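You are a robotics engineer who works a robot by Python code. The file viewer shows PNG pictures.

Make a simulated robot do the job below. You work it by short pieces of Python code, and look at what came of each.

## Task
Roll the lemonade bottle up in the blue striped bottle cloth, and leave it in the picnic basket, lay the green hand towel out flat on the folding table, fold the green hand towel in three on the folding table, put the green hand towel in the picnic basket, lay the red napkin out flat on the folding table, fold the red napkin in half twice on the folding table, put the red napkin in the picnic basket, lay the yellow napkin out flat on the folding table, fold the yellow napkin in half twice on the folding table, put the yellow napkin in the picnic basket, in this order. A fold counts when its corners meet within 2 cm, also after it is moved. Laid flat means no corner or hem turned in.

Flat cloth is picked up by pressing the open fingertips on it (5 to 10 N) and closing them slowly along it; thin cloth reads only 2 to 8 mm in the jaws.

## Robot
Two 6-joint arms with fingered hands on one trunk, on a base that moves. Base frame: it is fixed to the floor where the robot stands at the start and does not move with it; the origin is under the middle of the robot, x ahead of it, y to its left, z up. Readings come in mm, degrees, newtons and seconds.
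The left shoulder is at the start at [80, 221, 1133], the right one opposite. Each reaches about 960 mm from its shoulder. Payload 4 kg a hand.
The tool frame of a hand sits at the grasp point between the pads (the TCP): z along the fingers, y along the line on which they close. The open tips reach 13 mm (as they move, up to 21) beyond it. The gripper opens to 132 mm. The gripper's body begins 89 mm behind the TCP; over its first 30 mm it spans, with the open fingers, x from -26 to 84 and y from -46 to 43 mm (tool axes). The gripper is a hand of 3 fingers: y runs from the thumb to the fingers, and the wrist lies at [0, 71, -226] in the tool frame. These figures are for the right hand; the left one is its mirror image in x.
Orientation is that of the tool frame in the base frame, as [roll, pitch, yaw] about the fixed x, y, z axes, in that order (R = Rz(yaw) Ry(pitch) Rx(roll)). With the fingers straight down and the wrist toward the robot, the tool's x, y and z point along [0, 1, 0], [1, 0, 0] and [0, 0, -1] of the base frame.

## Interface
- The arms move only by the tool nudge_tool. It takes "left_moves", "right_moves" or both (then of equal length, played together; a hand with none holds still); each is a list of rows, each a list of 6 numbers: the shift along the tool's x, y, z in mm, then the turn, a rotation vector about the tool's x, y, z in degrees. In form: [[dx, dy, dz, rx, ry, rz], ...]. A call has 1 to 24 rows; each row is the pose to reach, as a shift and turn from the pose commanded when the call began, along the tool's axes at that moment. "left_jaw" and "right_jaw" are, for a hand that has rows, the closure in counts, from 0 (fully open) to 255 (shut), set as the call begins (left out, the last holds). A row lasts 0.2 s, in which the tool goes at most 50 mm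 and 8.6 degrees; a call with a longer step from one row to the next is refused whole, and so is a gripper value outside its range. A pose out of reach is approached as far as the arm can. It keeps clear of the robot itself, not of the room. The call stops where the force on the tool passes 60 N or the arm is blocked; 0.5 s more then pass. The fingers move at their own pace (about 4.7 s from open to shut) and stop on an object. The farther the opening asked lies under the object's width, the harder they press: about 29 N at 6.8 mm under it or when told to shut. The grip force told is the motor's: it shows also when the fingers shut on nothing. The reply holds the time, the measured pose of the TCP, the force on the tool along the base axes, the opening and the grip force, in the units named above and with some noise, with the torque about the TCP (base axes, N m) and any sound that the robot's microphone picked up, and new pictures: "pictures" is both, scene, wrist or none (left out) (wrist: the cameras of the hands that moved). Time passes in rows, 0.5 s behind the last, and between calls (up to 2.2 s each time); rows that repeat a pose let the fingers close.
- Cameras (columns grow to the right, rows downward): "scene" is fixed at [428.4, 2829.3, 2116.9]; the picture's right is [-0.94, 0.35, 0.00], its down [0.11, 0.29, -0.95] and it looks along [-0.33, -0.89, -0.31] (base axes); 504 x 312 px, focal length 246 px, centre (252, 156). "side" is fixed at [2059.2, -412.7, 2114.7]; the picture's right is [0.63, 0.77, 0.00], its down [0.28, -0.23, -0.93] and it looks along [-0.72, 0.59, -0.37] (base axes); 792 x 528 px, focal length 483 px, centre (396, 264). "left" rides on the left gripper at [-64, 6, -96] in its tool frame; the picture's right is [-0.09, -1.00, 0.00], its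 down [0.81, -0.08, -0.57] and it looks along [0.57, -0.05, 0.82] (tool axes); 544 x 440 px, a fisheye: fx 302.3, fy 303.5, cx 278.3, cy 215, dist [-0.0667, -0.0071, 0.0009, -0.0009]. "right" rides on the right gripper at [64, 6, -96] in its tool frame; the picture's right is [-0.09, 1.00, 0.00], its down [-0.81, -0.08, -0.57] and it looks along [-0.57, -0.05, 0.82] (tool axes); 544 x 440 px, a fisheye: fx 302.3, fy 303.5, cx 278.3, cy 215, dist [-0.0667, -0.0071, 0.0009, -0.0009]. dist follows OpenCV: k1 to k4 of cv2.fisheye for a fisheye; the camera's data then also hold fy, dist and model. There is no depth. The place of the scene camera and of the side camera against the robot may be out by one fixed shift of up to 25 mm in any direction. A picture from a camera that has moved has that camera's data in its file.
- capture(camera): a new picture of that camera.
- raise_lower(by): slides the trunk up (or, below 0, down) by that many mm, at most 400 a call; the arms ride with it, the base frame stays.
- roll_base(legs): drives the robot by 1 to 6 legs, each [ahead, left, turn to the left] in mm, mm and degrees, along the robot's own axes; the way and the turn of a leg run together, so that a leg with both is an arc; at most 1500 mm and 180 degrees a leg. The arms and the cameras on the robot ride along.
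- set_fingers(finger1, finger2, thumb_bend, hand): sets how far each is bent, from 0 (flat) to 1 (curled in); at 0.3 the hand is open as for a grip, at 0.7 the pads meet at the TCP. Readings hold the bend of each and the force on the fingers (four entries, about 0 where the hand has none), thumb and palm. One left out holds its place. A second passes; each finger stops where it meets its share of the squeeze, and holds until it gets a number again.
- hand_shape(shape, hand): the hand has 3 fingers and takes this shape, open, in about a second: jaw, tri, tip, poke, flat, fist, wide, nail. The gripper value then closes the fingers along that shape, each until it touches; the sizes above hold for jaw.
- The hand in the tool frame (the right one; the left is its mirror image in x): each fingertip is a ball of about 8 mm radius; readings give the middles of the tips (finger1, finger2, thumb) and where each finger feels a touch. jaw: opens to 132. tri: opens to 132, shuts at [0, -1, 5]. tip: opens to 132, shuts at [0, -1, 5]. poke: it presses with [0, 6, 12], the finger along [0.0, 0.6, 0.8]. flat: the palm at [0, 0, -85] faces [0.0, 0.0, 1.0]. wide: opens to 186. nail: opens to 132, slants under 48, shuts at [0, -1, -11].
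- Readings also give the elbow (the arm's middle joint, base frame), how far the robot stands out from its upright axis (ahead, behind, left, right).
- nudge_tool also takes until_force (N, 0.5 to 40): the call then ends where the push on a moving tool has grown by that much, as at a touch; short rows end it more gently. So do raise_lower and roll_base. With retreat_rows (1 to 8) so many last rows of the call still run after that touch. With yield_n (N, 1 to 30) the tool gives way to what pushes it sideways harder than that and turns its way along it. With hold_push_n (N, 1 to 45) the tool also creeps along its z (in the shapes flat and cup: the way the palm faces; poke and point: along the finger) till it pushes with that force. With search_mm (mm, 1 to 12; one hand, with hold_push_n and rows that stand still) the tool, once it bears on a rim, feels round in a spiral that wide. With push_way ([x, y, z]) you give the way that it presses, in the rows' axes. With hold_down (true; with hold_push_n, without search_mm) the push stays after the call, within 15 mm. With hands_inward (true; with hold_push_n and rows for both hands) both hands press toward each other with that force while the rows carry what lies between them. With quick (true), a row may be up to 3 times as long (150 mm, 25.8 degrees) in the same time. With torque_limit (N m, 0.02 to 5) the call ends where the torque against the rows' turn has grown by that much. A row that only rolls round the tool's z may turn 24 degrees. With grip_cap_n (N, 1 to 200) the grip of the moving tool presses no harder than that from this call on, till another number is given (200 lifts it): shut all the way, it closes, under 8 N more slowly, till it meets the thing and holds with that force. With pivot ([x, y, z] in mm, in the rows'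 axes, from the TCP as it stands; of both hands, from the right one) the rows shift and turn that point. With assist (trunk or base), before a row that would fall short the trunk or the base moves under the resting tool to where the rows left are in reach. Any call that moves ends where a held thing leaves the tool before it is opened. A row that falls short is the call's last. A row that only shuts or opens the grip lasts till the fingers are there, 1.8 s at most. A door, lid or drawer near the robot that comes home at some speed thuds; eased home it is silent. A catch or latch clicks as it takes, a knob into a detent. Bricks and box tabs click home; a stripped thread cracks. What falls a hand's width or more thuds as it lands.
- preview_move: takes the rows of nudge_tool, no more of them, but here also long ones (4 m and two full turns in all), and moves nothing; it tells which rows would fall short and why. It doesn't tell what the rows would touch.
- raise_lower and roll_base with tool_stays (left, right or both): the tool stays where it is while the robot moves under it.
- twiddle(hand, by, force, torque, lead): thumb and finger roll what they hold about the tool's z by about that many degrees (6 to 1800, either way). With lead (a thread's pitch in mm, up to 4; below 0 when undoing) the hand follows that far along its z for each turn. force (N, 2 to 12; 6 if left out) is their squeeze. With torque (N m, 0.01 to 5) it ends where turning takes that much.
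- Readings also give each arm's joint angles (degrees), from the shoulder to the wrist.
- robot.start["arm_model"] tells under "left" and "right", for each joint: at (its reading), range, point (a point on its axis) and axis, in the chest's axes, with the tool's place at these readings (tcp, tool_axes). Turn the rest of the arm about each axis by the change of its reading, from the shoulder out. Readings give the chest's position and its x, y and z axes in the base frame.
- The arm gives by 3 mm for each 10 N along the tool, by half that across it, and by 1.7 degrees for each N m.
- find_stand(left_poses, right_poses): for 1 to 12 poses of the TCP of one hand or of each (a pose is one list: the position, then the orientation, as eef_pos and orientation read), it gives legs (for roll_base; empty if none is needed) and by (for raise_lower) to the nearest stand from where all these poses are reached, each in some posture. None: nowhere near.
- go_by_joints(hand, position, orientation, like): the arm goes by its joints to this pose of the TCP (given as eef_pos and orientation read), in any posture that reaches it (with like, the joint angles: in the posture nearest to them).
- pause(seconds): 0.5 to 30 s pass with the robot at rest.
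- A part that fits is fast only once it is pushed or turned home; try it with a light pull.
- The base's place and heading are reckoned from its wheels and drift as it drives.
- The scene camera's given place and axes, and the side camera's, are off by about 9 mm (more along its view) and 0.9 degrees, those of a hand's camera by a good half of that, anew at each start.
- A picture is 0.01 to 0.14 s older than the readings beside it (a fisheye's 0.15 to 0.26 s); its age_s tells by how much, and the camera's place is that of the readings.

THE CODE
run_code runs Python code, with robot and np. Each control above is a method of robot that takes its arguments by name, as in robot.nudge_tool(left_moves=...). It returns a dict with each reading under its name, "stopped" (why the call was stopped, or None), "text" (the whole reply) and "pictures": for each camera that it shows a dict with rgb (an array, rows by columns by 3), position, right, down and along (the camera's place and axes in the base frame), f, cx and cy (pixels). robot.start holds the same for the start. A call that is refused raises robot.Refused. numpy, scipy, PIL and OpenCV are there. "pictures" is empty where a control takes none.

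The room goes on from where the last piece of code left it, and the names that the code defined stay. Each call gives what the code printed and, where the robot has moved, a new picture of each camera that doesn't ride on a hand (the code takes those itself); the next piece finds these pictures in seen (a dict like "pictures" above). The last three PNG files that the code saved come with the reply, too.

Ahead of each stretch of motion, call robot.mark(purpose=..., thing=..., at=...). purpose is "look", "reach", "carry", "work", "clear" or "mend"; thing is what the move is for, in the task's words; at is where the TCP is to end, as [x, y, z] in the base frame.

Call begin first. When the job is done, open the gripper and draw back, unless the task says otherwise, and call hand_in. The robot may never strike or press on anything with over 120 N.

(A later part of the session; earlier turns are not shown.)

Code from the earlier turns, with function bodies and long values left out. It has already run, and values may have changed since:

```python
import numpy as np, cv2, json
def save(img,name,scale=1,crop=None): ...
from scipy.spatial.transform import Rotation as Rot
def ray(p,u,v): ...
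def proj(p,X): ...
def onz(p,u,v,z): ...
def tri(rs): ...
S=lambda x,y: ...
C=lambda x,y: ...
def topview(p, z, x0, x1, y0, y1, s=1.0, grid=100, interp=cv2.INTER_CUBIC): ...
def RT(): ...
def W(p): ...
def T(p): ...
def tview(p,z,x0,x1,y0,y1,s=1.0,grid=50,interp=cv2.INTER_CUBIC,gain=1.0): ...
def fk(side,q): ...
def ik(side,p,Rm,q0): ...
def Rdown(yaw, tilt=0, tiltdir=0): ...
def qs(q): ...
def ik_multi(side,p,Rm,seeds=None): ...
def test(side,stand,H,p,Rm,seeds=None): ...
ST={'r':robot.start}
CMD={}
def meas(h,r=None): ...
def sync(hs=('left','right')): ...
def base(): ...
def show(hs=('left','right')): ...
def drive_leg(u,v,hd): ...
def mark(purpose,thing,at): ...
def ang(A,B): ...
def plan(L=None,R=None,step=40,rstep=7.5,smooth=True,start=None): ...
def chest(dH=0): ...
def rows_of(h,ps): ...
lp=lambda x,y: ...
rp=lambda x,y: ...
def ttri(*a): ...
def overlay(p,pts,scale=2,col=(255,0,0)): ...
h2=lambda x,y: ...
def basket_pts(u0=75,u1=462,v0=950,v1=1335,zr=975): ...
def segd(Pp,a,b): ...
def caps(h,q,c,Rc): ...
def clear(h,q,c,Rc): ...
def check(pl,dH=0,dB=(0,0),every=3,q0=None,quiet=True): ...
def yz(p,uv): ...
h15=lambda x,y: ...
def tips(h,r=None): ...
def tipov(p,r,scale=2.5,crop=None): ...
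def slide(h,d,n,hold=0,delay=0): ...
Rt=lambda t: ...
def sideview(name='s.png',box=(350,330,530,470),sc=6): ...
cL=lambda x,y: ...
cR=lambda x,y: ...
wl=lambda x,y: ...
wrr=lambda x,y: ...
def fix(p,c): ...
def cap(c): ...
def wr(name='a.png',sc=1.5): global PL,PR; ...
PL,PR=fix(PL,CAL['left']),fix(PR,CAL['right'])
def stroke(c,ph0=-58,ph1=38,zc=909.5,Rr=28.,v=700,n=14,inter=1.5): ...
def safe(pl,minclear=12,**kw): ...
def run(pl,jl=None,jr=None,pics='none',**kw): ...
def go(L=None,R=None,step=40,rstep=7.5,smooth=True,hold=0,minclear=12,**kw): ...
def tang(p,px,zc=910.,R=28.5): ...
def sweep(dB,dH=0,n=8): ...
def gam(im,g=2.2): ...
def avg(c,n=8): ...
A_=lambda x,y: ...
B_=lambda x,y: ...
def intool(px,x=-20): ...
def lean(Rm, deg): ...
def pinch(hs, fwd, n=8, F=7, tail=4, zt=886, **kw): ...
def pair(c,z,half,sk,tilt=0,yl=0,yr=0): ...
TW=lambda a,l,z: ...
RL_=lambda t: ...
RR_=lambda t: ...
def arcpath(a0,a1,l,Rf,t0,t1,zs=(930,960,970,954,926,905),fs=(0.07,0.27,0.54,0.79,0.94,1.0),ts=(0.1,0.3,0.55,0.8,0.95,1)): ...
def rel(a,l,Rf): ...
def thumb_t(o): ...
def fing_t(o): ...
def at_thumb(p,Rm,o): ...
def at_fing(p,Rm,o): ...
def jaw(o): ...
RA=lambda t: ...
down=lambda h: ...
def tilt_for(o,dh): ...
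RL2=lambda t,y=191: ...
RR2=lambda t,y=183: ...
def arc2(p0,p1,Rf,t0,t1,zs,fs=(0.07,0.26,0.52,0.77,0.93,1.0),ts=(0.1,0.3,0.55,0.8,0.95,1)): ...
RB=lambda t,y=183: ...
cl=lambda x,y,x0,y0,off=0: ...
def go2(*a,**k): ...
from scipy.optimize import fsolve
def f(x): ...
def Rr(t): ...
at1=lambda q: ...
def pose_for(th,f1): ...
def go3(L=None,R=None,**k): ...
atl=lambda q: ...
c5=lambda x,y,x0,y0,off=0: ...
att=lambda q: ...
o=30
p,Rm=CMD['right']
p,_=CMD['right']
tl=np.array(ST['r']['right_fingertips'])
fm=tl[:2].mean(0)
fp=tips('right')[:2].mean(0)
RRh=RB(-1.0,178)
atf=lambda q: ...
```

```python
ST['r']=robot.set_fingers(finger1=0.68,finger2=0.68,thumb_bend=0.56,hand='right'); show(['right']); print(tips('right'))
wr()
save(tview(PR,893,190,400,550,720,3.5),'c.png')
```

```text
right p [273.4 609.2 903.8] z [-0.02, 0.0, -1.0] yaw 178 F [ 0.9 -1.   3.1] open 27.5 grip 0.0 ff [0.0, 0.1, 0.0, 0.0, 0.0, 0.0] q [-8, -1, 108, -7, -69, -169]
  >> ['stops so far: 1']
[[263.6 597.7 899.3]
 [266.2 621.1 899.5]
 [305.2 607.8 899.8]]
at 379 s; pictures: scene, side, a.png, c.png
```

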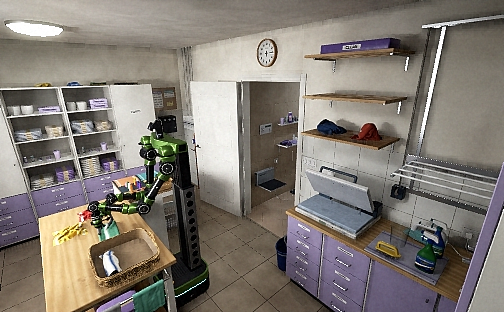

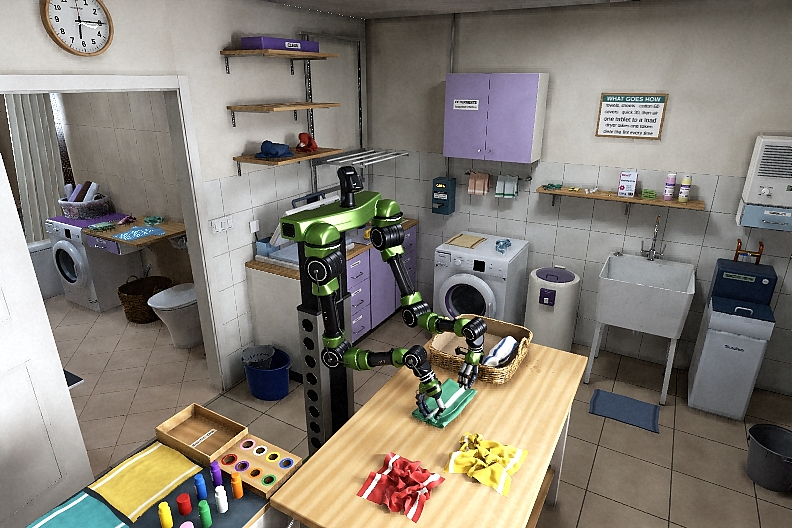

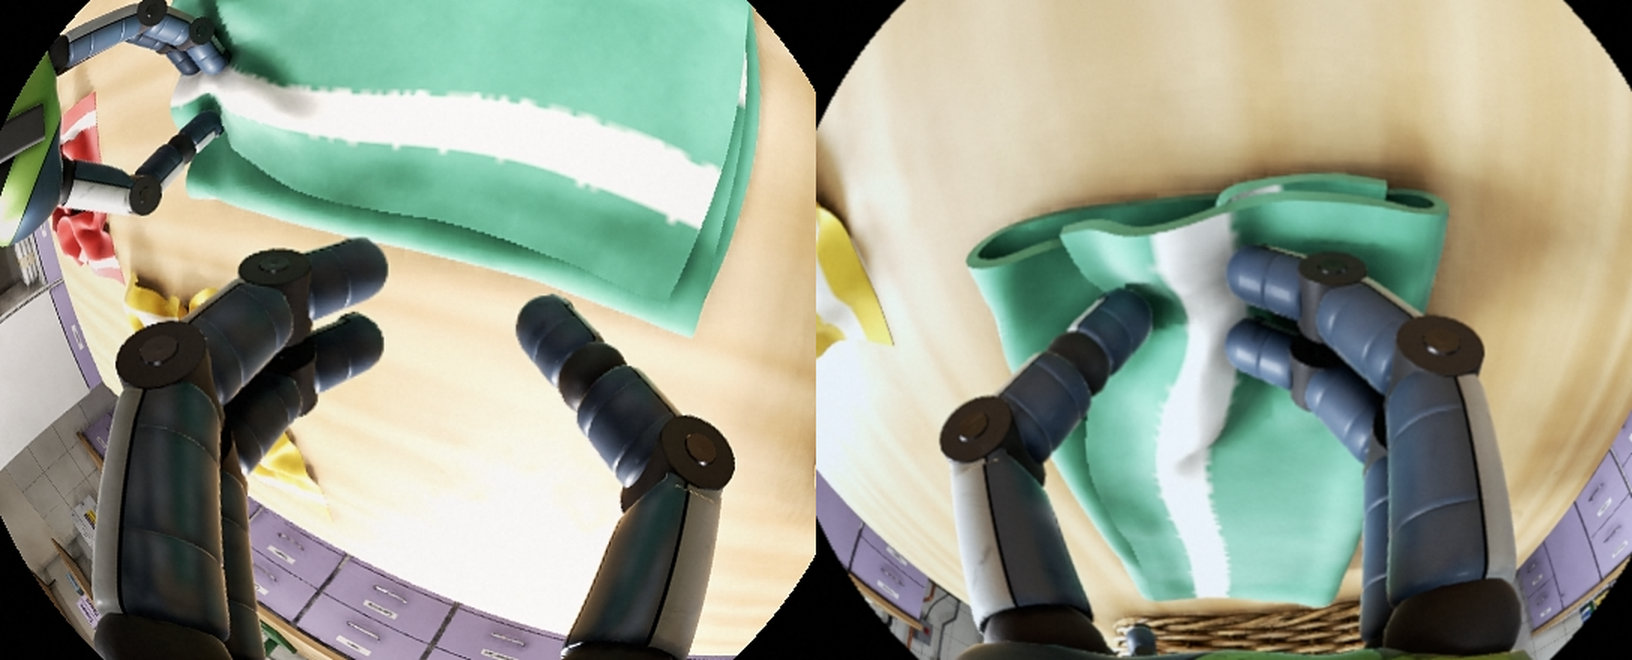

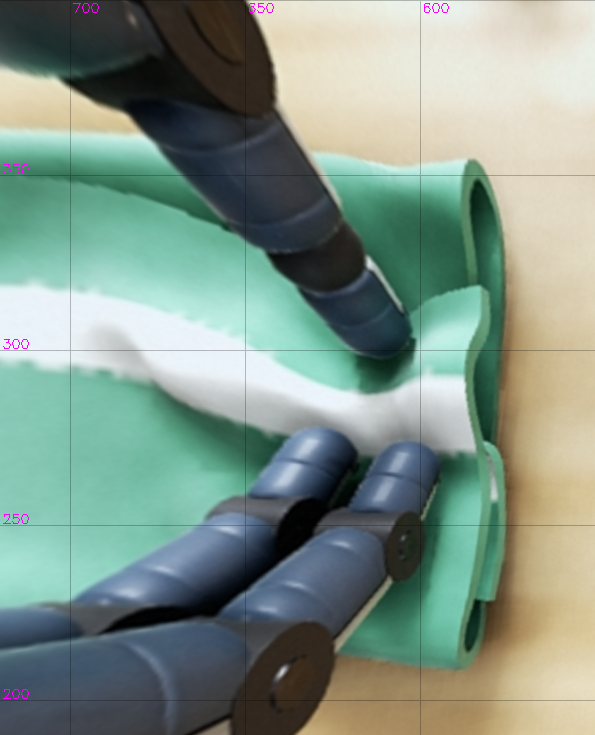

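```python
sync(['right']); p,Rm=CMD['right']
mark('mend','green hand towel',[256,608,903])
go3(R=[(p+[0,0,20],Rm)],step=8,minclear=-14)
ST['r']=robot.set_fingers(finger1=0.68,finger2=0.68,thumb_bend=0.48,hand='right'); tl=np.array(ST['r']['right_fingertips']); fm=tl[:2].mean(0)
t=fsolve(lambda t:((tl[2]-fm)@RB(t[0],178).T)[2]-1.8,[1])[0]; RRh=RB(t,178); atf=lambda q:(np.array(q,float)-RRh@fm,RRh)
PRa=cap('right'); save(avg('right',8),'b.png',4,(100,90,440,260))
go(R=[atf((244,609,914)),atf((244,609,896.6))],step=[12,4],minclear=-14,hold=1); show(['right']); print(tips('right'))
ST['r']=robot.set_fingers(thumb_bend=0.35,hand='right'); show(['right']); print(tips('right'))
wr()
save(np.hstack([tview(PRa,893,190,400,550,720,3.5),tview(PR,893,190,400,550,720,3.5)]),'c.png')
```

```text
right rows 3 worst 0.0@2 maxjump 1 end [-8, 0, 111, -7, -72, -170] clear 95 hand/table
  arm-arm 123 fore/fore
STOPPED stopped in row 3 (right hand): the held thing left the tool; the commanded pose is now the measured one
left p [348.8 770.  963.4] z [-0.06, -0.47, -0.88] yaw -98 F [-0.9  0.8 -0.3] open 37.9 grip 0.0 ff [0.0, 0.0, 0.1, 0.1, 0.1, 0.0] q [-20, 28, 80, -12, -110, -82]
right p [273.2 609.1 922.2] z [-0.02, 0.0, -1.0] yaw 178 F [ 0.3 -0.3 -0.6] open 29.8 grip 0.0 ff [0.0, 0.0, 0.0, 0.0, 0.0, 0.0] q [-8, 0, 111, -7, -72, -170]
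  >> ["right joints allow a turn about the tool's z of: [90.0, 0.0]", 'stops so far: 1', 'stopped in row 3 (right hand): the held thing left the tool; the commanded pose is now the measured one']
right rows 1 worst 0.0@0 maxjump 0 end [-8, 0, 111, -7, -72, -170] clear 109 hand/table
  arm-arm 123 fore/fore
right rows 7 worst 0.0@5 maxjump 3 end [-9, -4, 111, -8, -68, -169] clear 87 hand/table
  arm-arm 129 fore/fore
right p [255.  608.5 904.1] z [-0.0, -0.0, -1.0] yaw 178 F [-0.7 -1.1  3.3] open 42.0 grip 0.0 ff [0.1, 0.0, 0.1, 0.0, 0.0, 0.0] q [-9, -4, 112, -8, -68, -168]
  >> ["right joints allow a turn about the tool's z of: [90.0, 0.0]", 'stops so far: 1']
[[243.9 597.5 898.6]
 [244.4 620.8 898.3]
 [299.9 607.2 900.4]]
right p [255.  608.5 903.8] z [-0.0, -0.0, -1.0] yaw 178 F [-1.1 -1.1  3.3] open 63.0 grip 0.0 ff [0.1, 0.0, 0.1, 0.1, 0.0, 0.0] q [-9, -4, 112, -8, -68, -168]
  >> ['stops so far: 1']
[[243.9 597.5 898.3]
 [244.4 620.8 898. ]
 [320.9 605.9 898.8]]
at 383 s; pictures: scene, side, b.png, a.png, c.png
```

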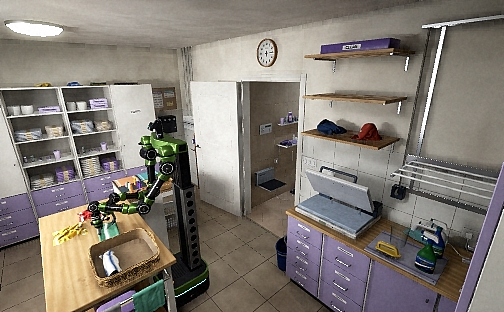

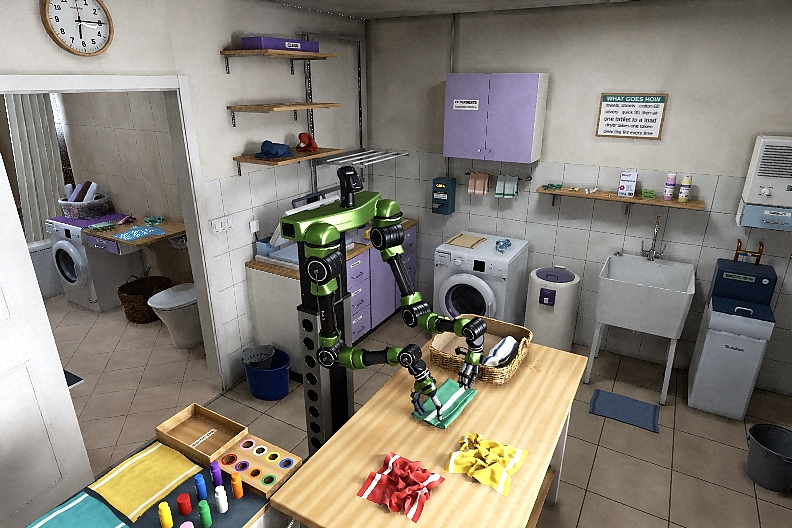

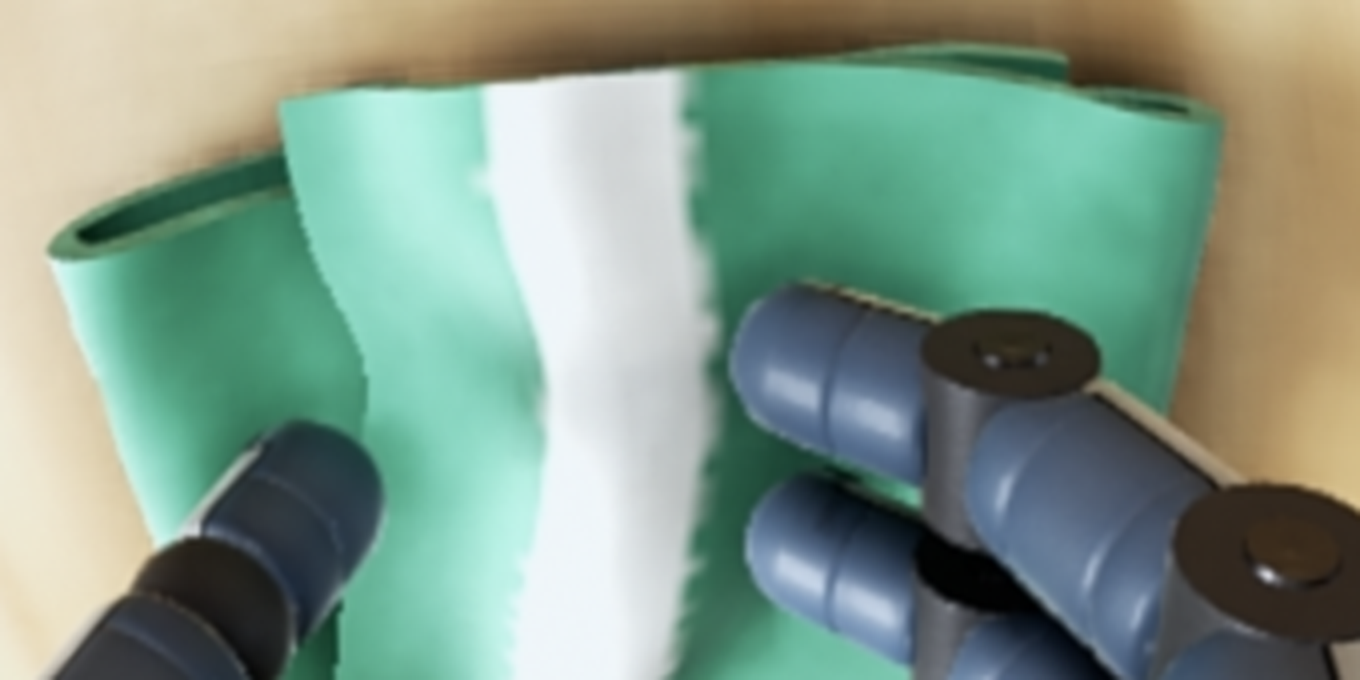

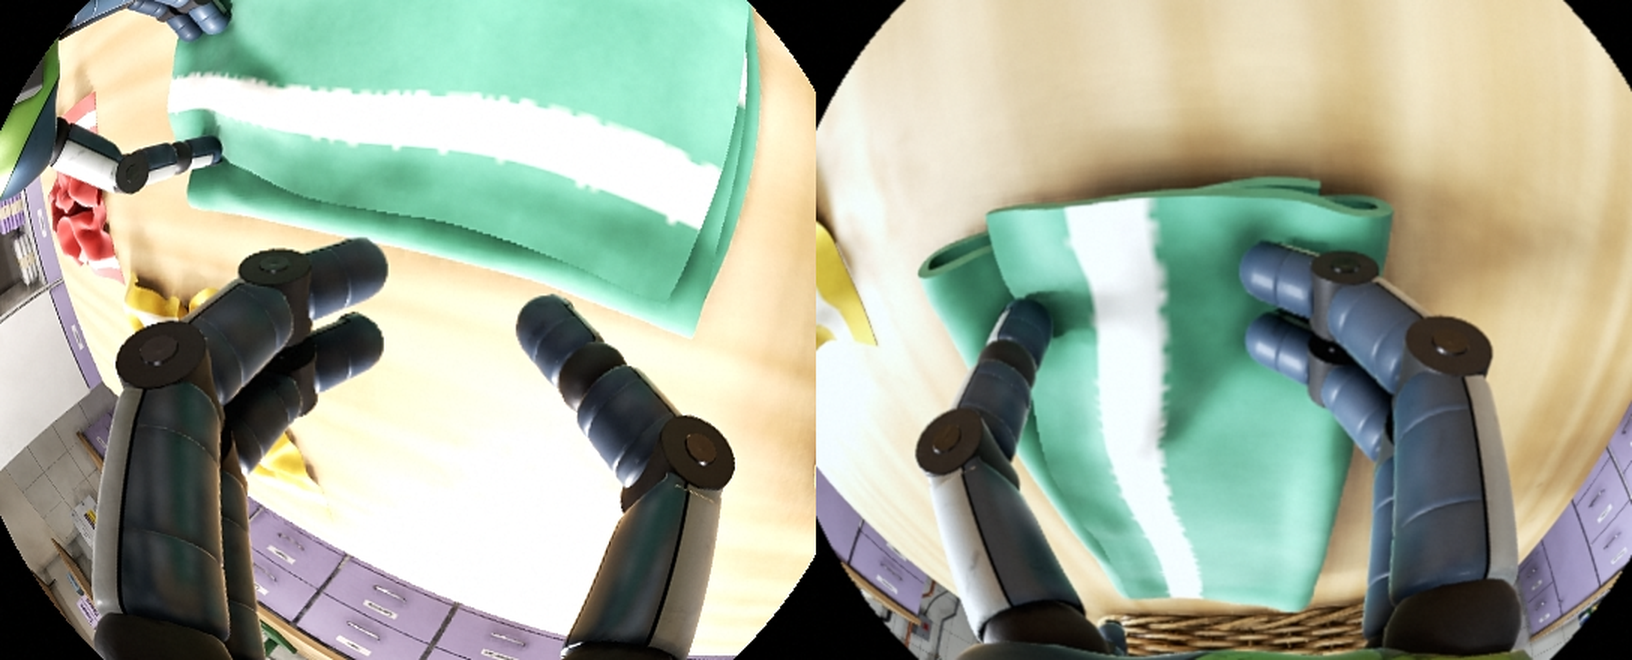

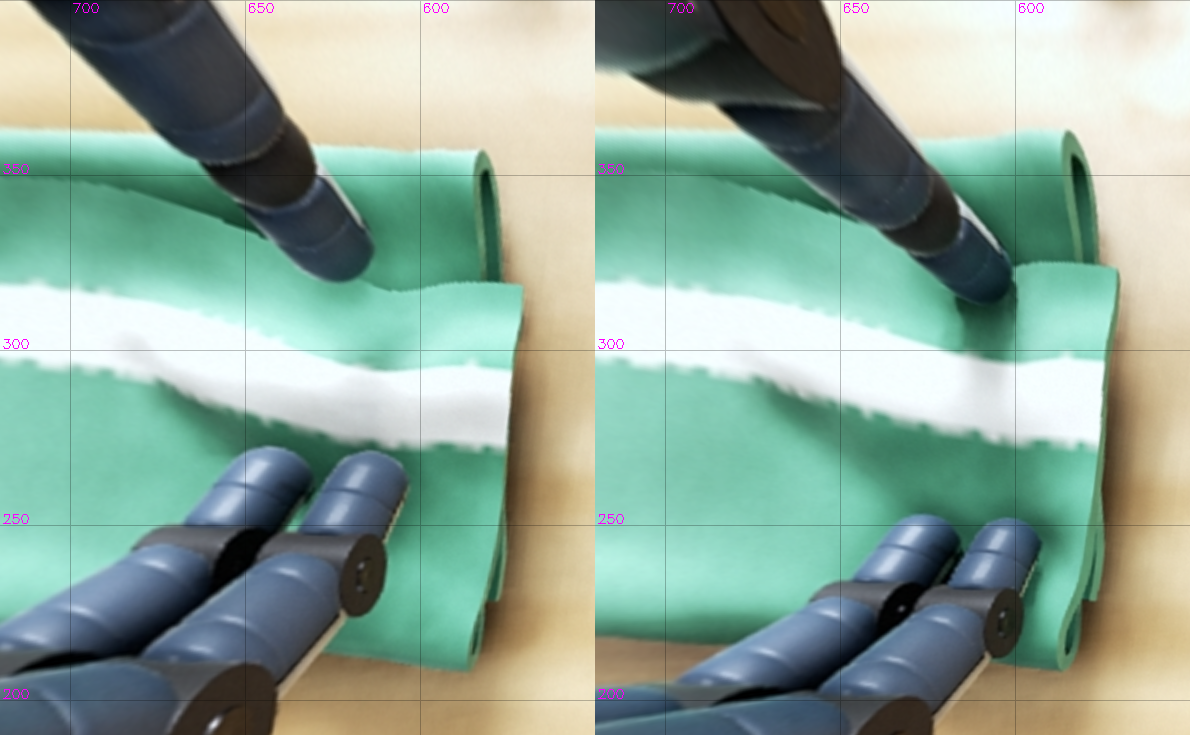

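```python
sync(['left']); print(ST['r']['left_fingertips']); thL=np.array(ST['r']['left_fingertips'][2])
RLa=Rot.from_euler('y',6,degrees=True).as_matrix()@Rdown(255,44,258); atl=lambda q:(np.array(q,float)-RLa@thL,RLa)
mark('mend','green hand towel',[347,585,922])
go(L=[atl((357,680,935)),atl((353,622,920)),atl((351,607,908))],step=[30,22,8],minclear=10)
go(L=[atl((351,607,891.5))],step=3.5,minclear=-14,hold=1); show(); print(tips('left'),tips('right'))
wr()
```

```text
[[-11.7, 15.7, 5.3], [11.5, 14.4, 5.2], [-0.3, -37.0, 4.3]]
left rows 9 worst 0.0@2 maxjump 6 end [-30, 45, 41, 6, -89, -75] clear 82 elbow/basket
  arm-arm 11 cam/hand
left rows 6 worst 0.0@0 maxjump 2 end [-30, 46, 36, 6, -85, -75] clear 71 hand/table
  arm-arm 11 cam/hand
left p [347.7 584.3 921.9] z [-0.22, -0.68, -0.7] yaw -101 F [-1.7  2.   2.3] open 36.6 grip 0.1 ff [0.0, 0.0, 0.0, 0.0, 0.0, 0.0] q [-30, 46, 38, 6, -86, -75]
right p [255.  608.4 903.8] z [0.0, -0.0, -1.0] yaw 178 F [-0.7 -0.6  3.1] open 63.2 grip 0.0 ff [0.0, 0.1, 0.0, 0.1, 0.0, 0.0] q [-9, -4, 112, -8, -68, -168]
  >> ["left joints allow a turn about the tool's z of: [90.0, -10.0]", 'stops so far: 1']
[[333.2 572.7 930. ]
 [355.8 568.  927.7]
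 [351.7 605.8 894.4]] [[243.9 597.4 898.3]
 [244.4 620.7 898. ]
 [321.7 606.6 899.3]]
at 387 s; pictures: scene, side, a.png
```

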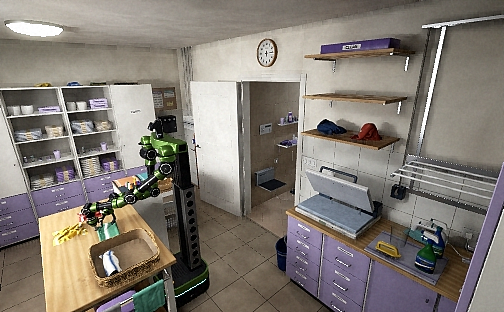

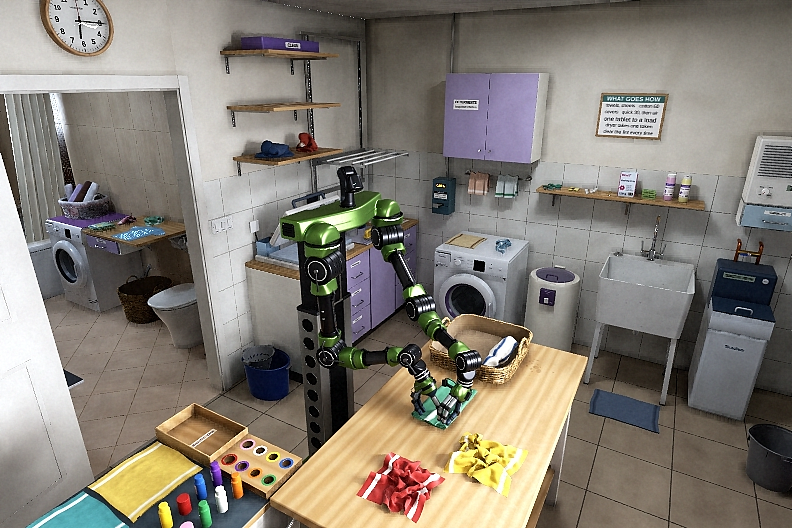

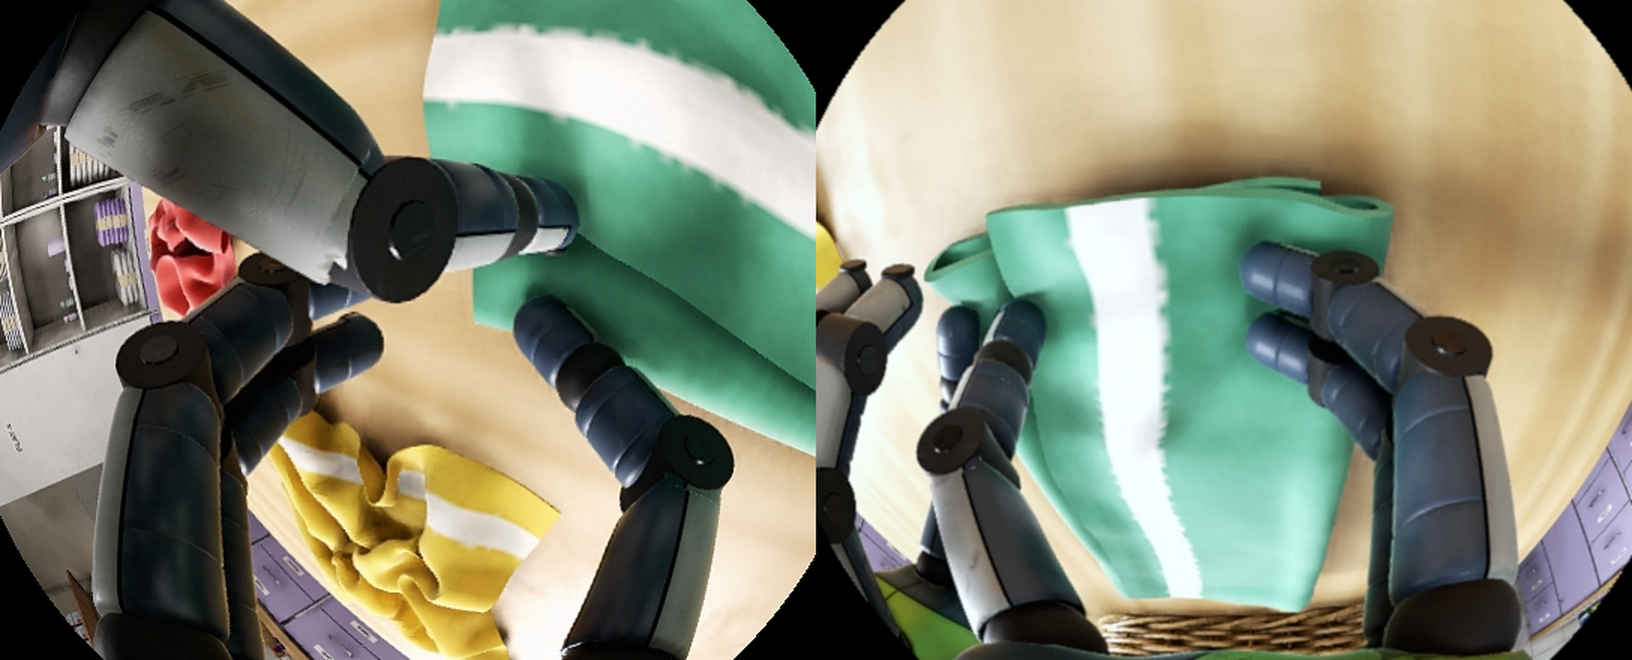

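```python
mark('mend','green hand towel',[255,608,904])
ST['r']=robot.set_fingers(thumb_bend=0.58,hand='right'); show(); print(tips('right'))
wr()
```

```text
left p [347.4 584.3 921.6] z [-0.22, -0.67, -0.71] yaw -100 F [-3.   2.   2.5] open 36.2 grip 0.0 ff [0.0, 0.0, 0.0, 0.0, 0.0, 0.0] q [-30, 46, 38, 6, -86, -75]
right p [255.7 608.4 904.1] z [0.0, -0.0, -1.0] yaw 178 F [ 1.3 -0.8  3.4] open 31.3 grip 0.1 ff [0.0, 0.0, 0.0, 0.0, 0.0, 0.1] q [-9, -4, 112, -8, -68, -168]
  >> ['stops so far: 1']
[[244.6 597.4 898.6]
 [245.2 620.7 898.3]
 [289.8 607.1 900.6]]
at 388 s; pictures: scene, side, a.png
```

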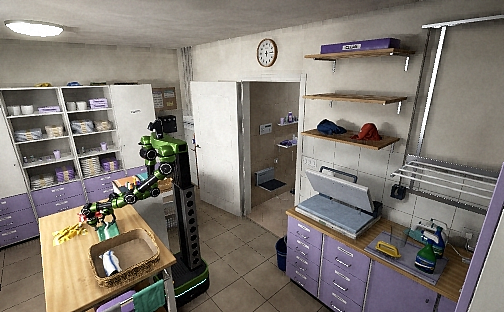

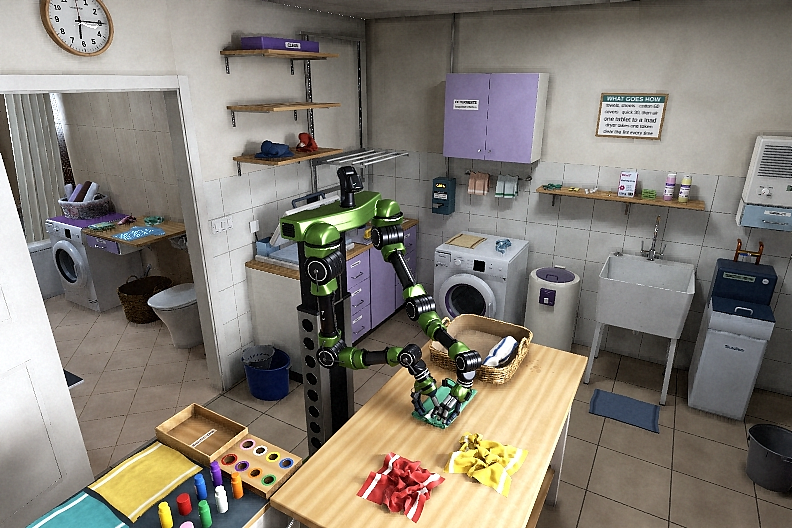

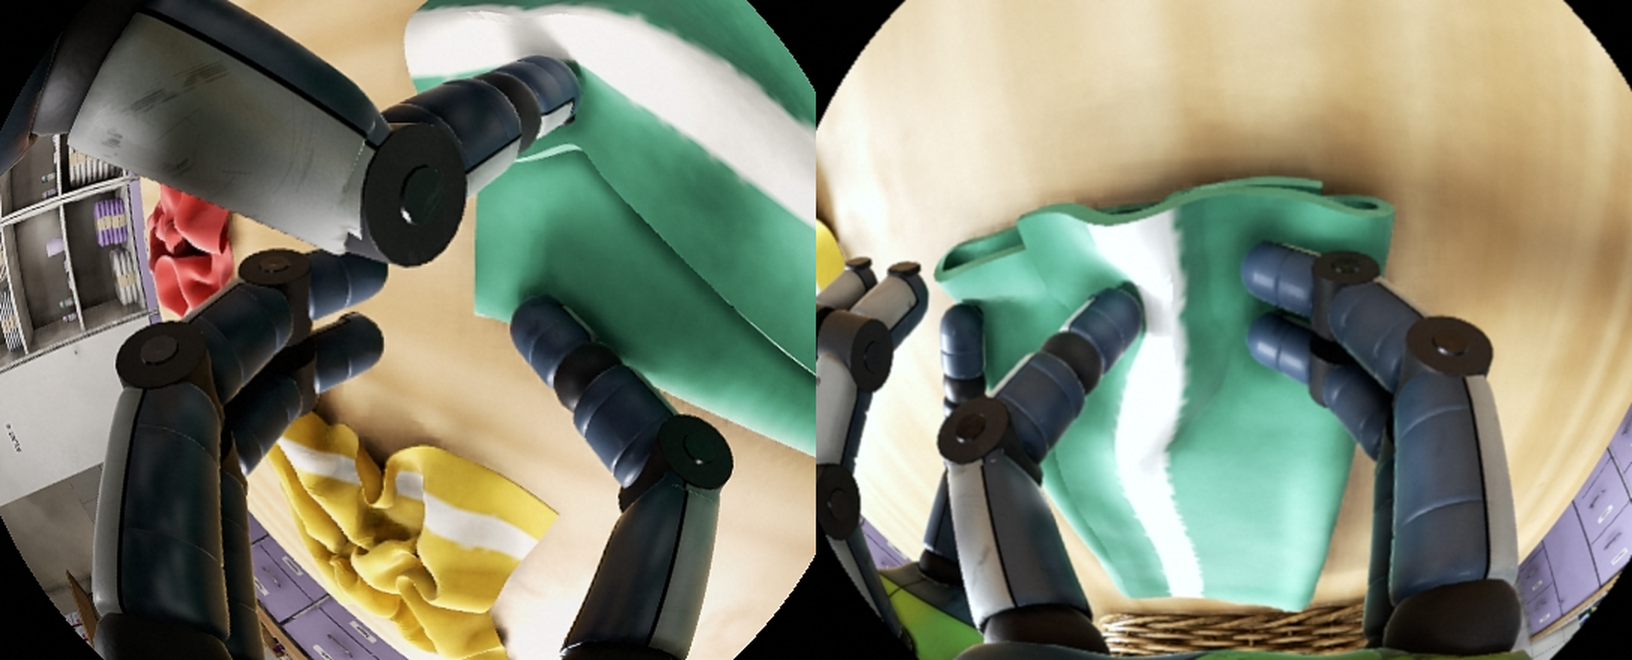

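```python
import linecache
ks=sorted([k for k in linecache.cache if k.startswith('code')],key=lambda k:int(k[4:]))
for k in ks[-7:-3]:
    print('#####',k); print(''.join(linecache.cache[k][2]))
wr('w.png'); sideview()
show(['left','right'])
```

```text
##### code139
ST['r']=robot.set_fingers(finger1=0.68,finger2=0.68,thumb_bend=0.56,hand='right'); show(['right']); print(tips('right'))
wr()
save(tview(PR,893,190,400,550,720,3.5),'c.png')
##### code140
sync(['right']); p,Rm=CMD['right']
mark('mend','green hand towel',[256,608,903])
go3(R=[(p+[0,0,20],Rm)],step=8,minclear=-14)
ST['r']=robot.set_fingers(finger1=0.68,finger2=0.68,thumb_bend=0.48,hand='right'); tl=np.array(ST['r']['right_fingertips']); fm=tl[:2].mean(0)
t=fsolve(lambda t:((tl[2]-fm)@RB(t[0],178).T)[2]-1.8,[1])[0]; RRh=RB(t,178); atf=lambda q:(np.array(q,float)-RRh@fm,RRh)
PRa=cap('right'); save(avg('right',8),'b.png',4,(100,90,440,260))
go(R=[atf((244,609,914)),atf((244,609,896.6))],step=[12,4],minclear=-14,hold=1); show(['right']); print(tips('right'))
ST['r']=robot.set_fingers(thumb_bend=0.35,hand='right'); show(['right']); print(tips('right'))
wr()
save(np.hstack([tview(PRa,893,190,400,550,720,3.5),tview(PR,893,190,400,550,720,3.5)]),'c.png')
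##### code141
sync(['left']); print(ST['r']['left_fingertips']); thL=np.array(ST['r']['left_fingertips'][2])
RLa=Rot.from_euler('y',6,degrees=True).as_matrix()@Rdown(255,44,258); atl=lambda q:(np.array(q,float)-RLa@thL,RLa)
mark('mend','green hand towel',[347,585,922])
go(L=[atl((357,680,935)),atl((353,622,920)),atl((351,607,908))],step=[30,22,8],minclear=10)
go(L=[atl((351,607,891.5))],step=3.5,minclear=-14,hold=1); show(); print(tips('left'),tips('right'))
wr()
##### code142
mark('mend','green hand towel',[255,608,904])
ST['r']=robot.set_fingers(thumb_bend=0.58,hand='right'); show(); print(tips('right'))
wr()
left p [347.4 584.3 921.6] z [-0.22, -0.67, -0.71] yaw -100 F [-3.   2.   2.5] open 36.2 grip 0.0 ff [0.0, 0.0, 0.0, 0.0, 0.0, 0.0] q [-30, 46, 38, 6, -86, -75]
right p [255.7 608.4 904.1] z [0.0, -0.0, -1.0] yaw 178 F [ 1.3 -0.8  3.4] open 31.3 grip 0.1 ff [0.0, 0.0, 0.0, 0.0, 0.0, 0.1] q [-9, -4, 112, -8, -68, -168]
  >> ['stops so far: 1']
at 388 s; pictures: w.png, s.png
```

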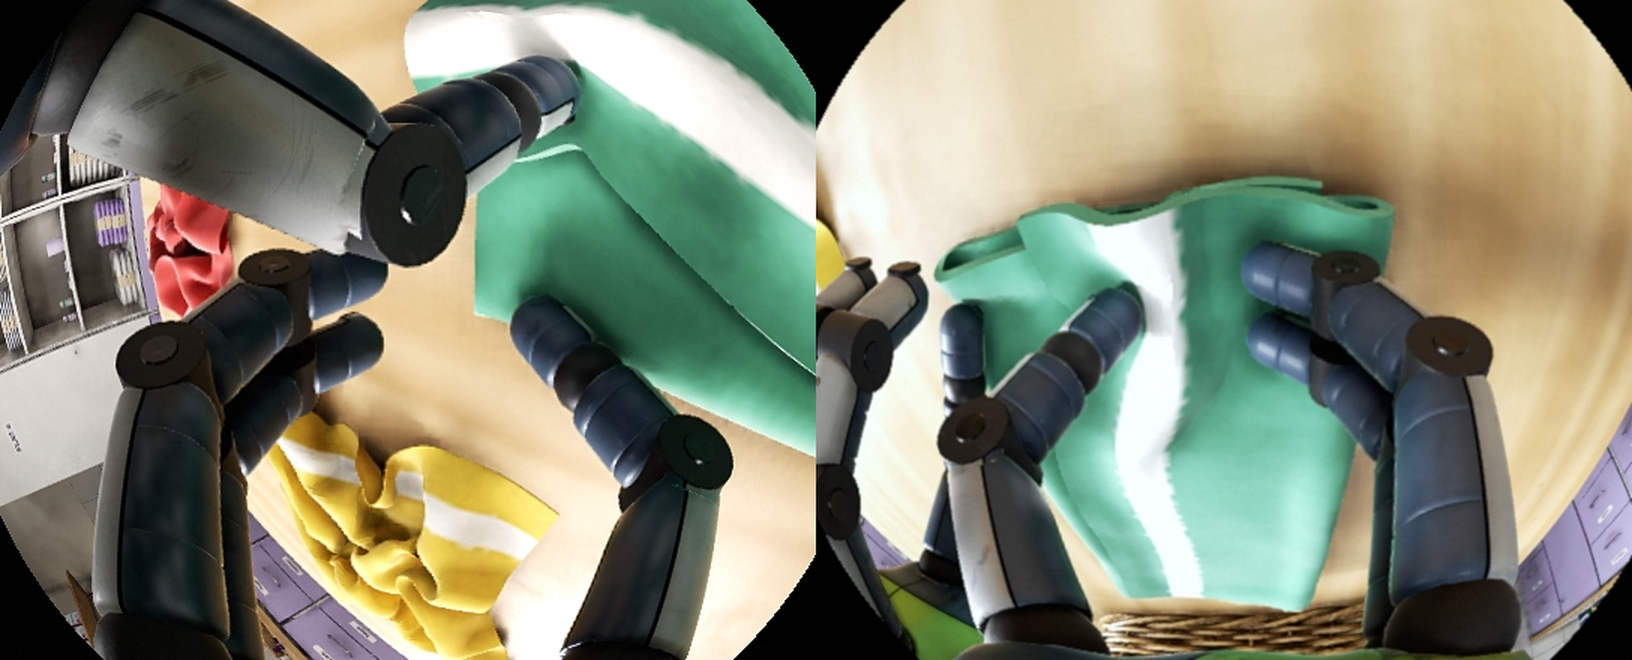

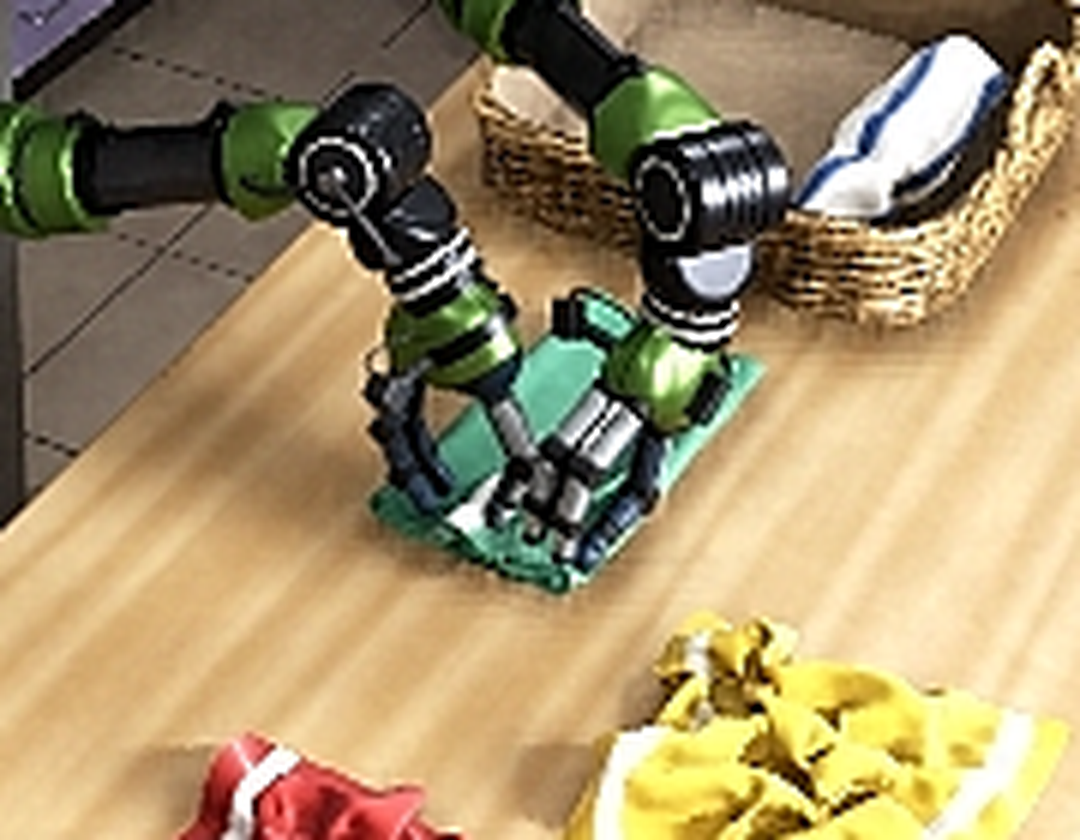

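```python
save(avg('right',8),'a.png',4,(60,90,400,260))
mark('mend','green hand towel',[255,608,904])
ST['r']=robot.set_fingers(thumb_bend=0.80,hand='right'); show(); print(tips('right'))
print({k:v for k,v in ST['r'].items() if 'bend' in k})
save(avg('right',8),'b.png',4,(60,90,400,260))
wr('w.png')
```

```text
left p [347.5 584.3 921.5] z [-0.22, -0.67, -0.7] yaw -100 F [-2.9  1.9  2.1] open 36.1 grip 0.1 ff [0.1, 0.0, 0.0, 0.0, 0.1, 0.1] q [-30, 46, 38, 6, -86, -75]
right p [255.3 608.4 903.9] z [0.0, -0.0, -1.0] yaw 178 F [ 1.7 -0.5  3.3] open 6.2 grip 0.0 ff [0.0, 0.0, 0.0, 0.0, 0.0, 0.0] q [-9, -4, 112, -8, -68, -168]
  >> ['stops so far: 1']
[[241.  597.8 898.8]
 [240.9 620.9 897.5]
 [259.9 608.7 903.1]]
{'left_bend': [0.66, 0.66, 0.54], 'right_bend': [0.66, 0.66, 0.75]}
at 389 s; pictures: scene, side, a.png, b.png, w.png
```

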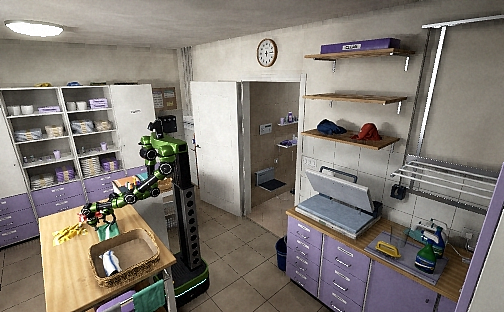

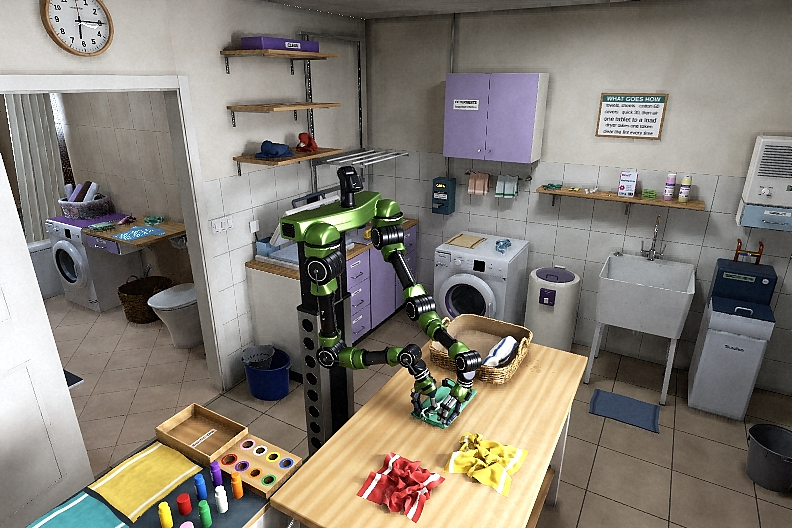

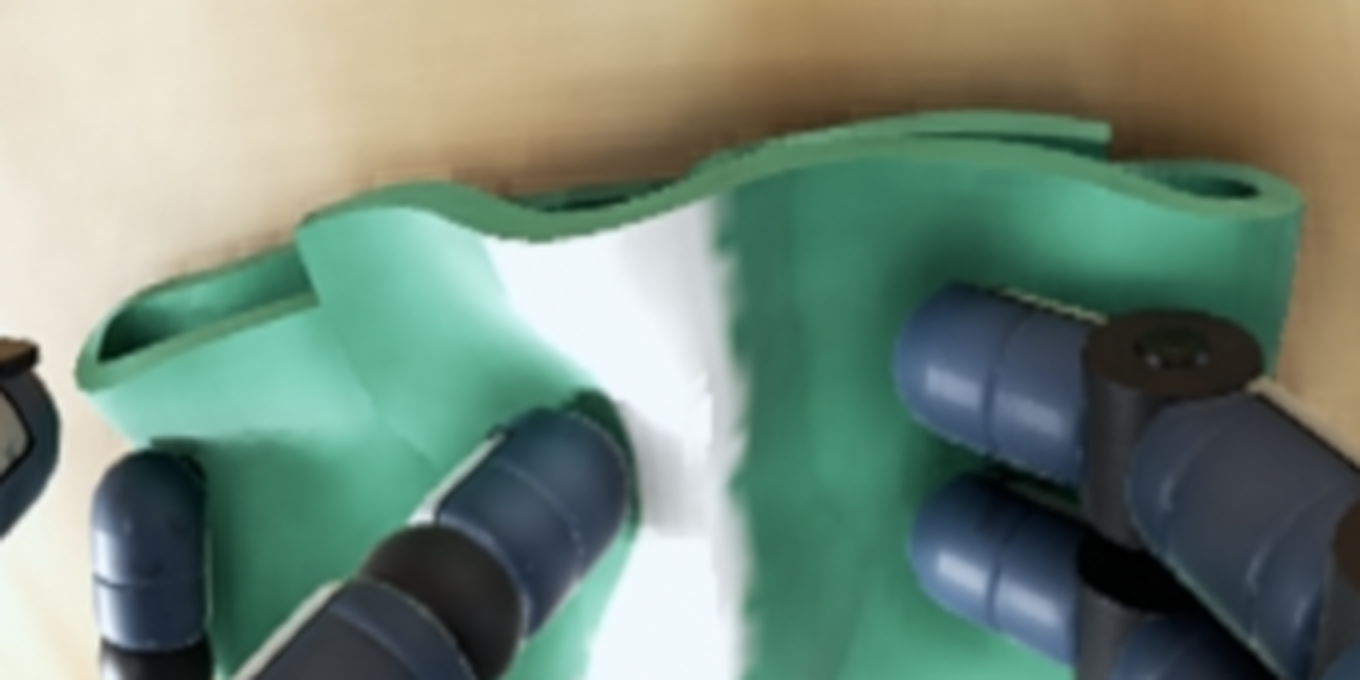

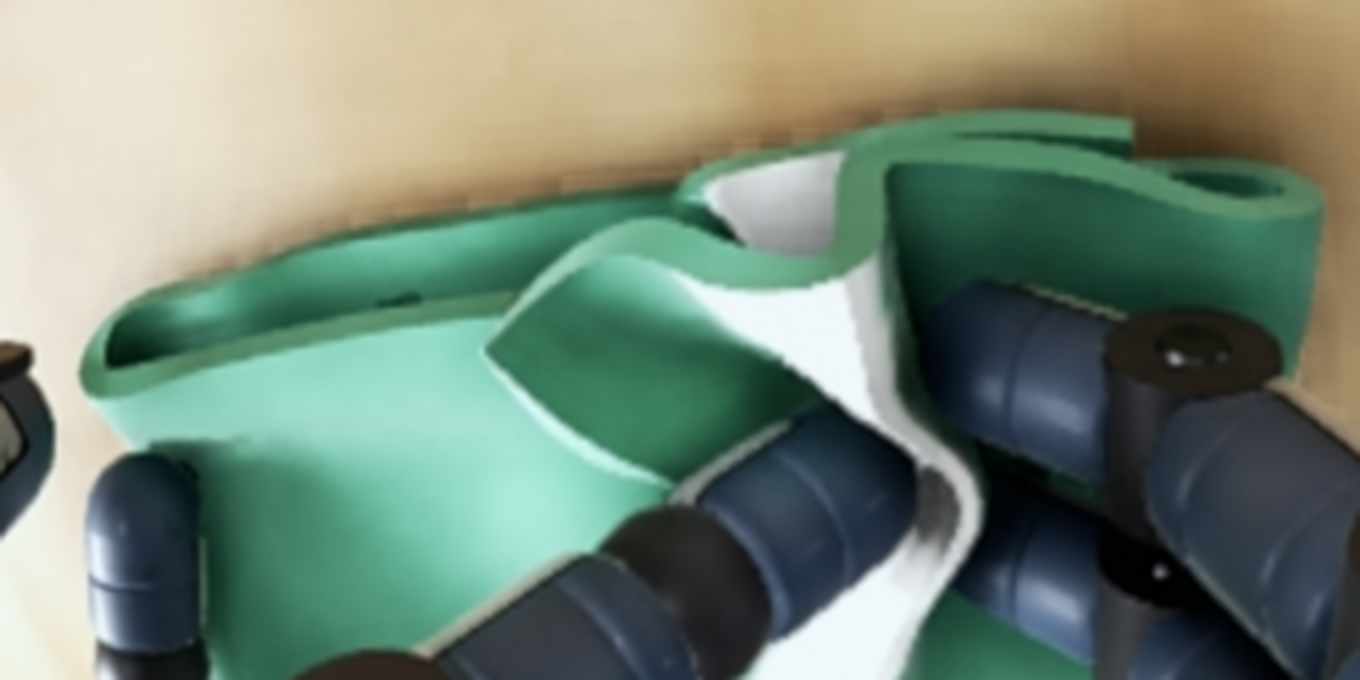

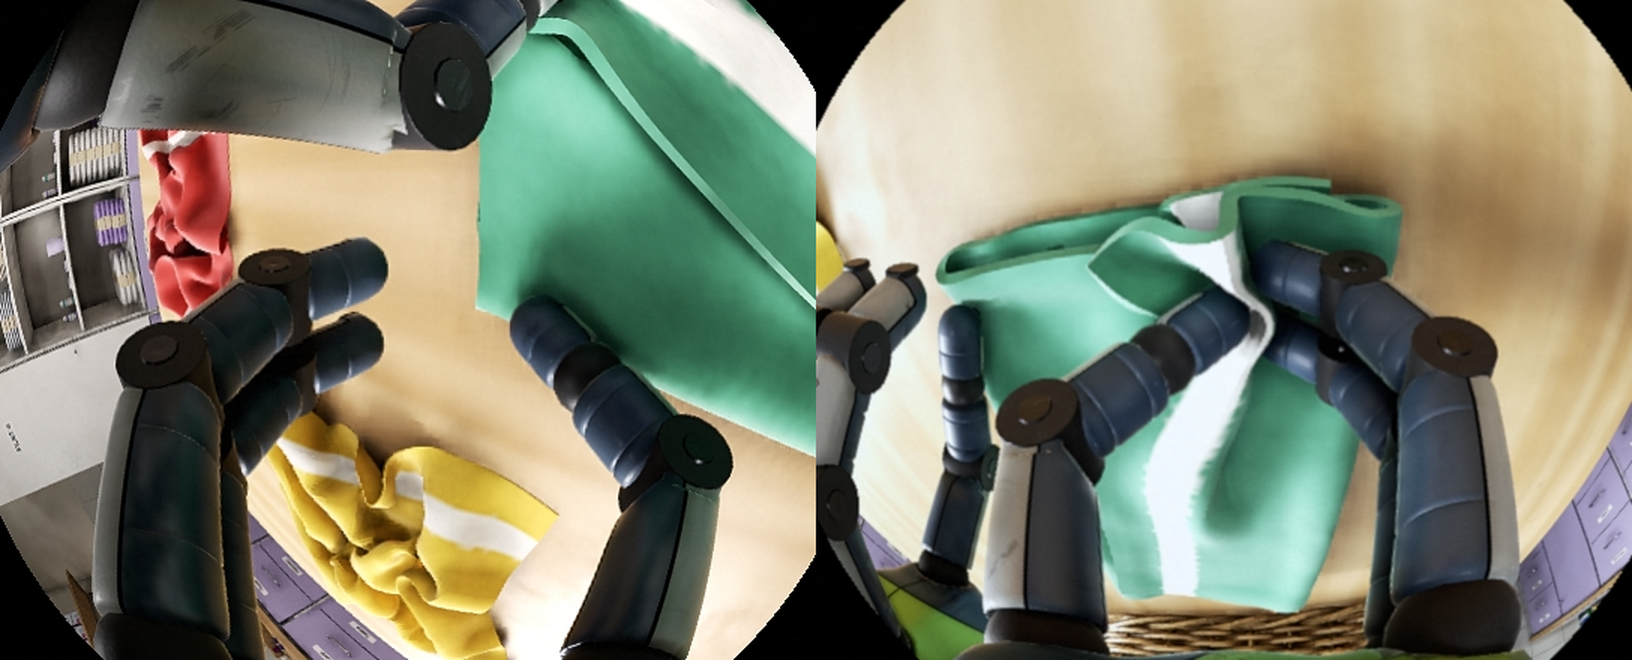

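```python
ST['r']=robot.set_fingers(finger1=0.74,finger2=0.74,thumb_bend=0.84,hand='right'); show(); print(tips('right'))
print({k:v for k,v in ST['r'].items() if 'bend' in k})
save(avg('right',8),'b.png',4,(60,90,400,260))
```

```text
left p [347.4 584.3 921.5] z [-0.22, -0.68, -0.7] yaw -100 F [-2.7  1.8  2.1] open 36.1 grip 0.0 ff [0.0, 0.0, 0.1, 0.0, 0.0, 0.0] q [-30, 46, 38, 6, -86, -75]
right p [254.6 608.4 903.6] z [-0.0, 0.0, -1.0] yaw 178 F [ 0.2 -0.5  3.1] open 5.2 grip 0.0 ff [0.1, 0.0, 0.1, 0.0, 0.0, 0.1] q [-9, -4, 112, -8, -68, -168]
  >> ['stops so far: 1']
[[241.2 597.9 899.3]
 [243.  621.  899. ]
 [257.7 607.9 904.3]]
{'left_bend': [0.66, 0.66, 0.54], 'right_bend': [0.67, 0.67, 0.76]}
at 391 s; pictures: scene, side, b.png
```

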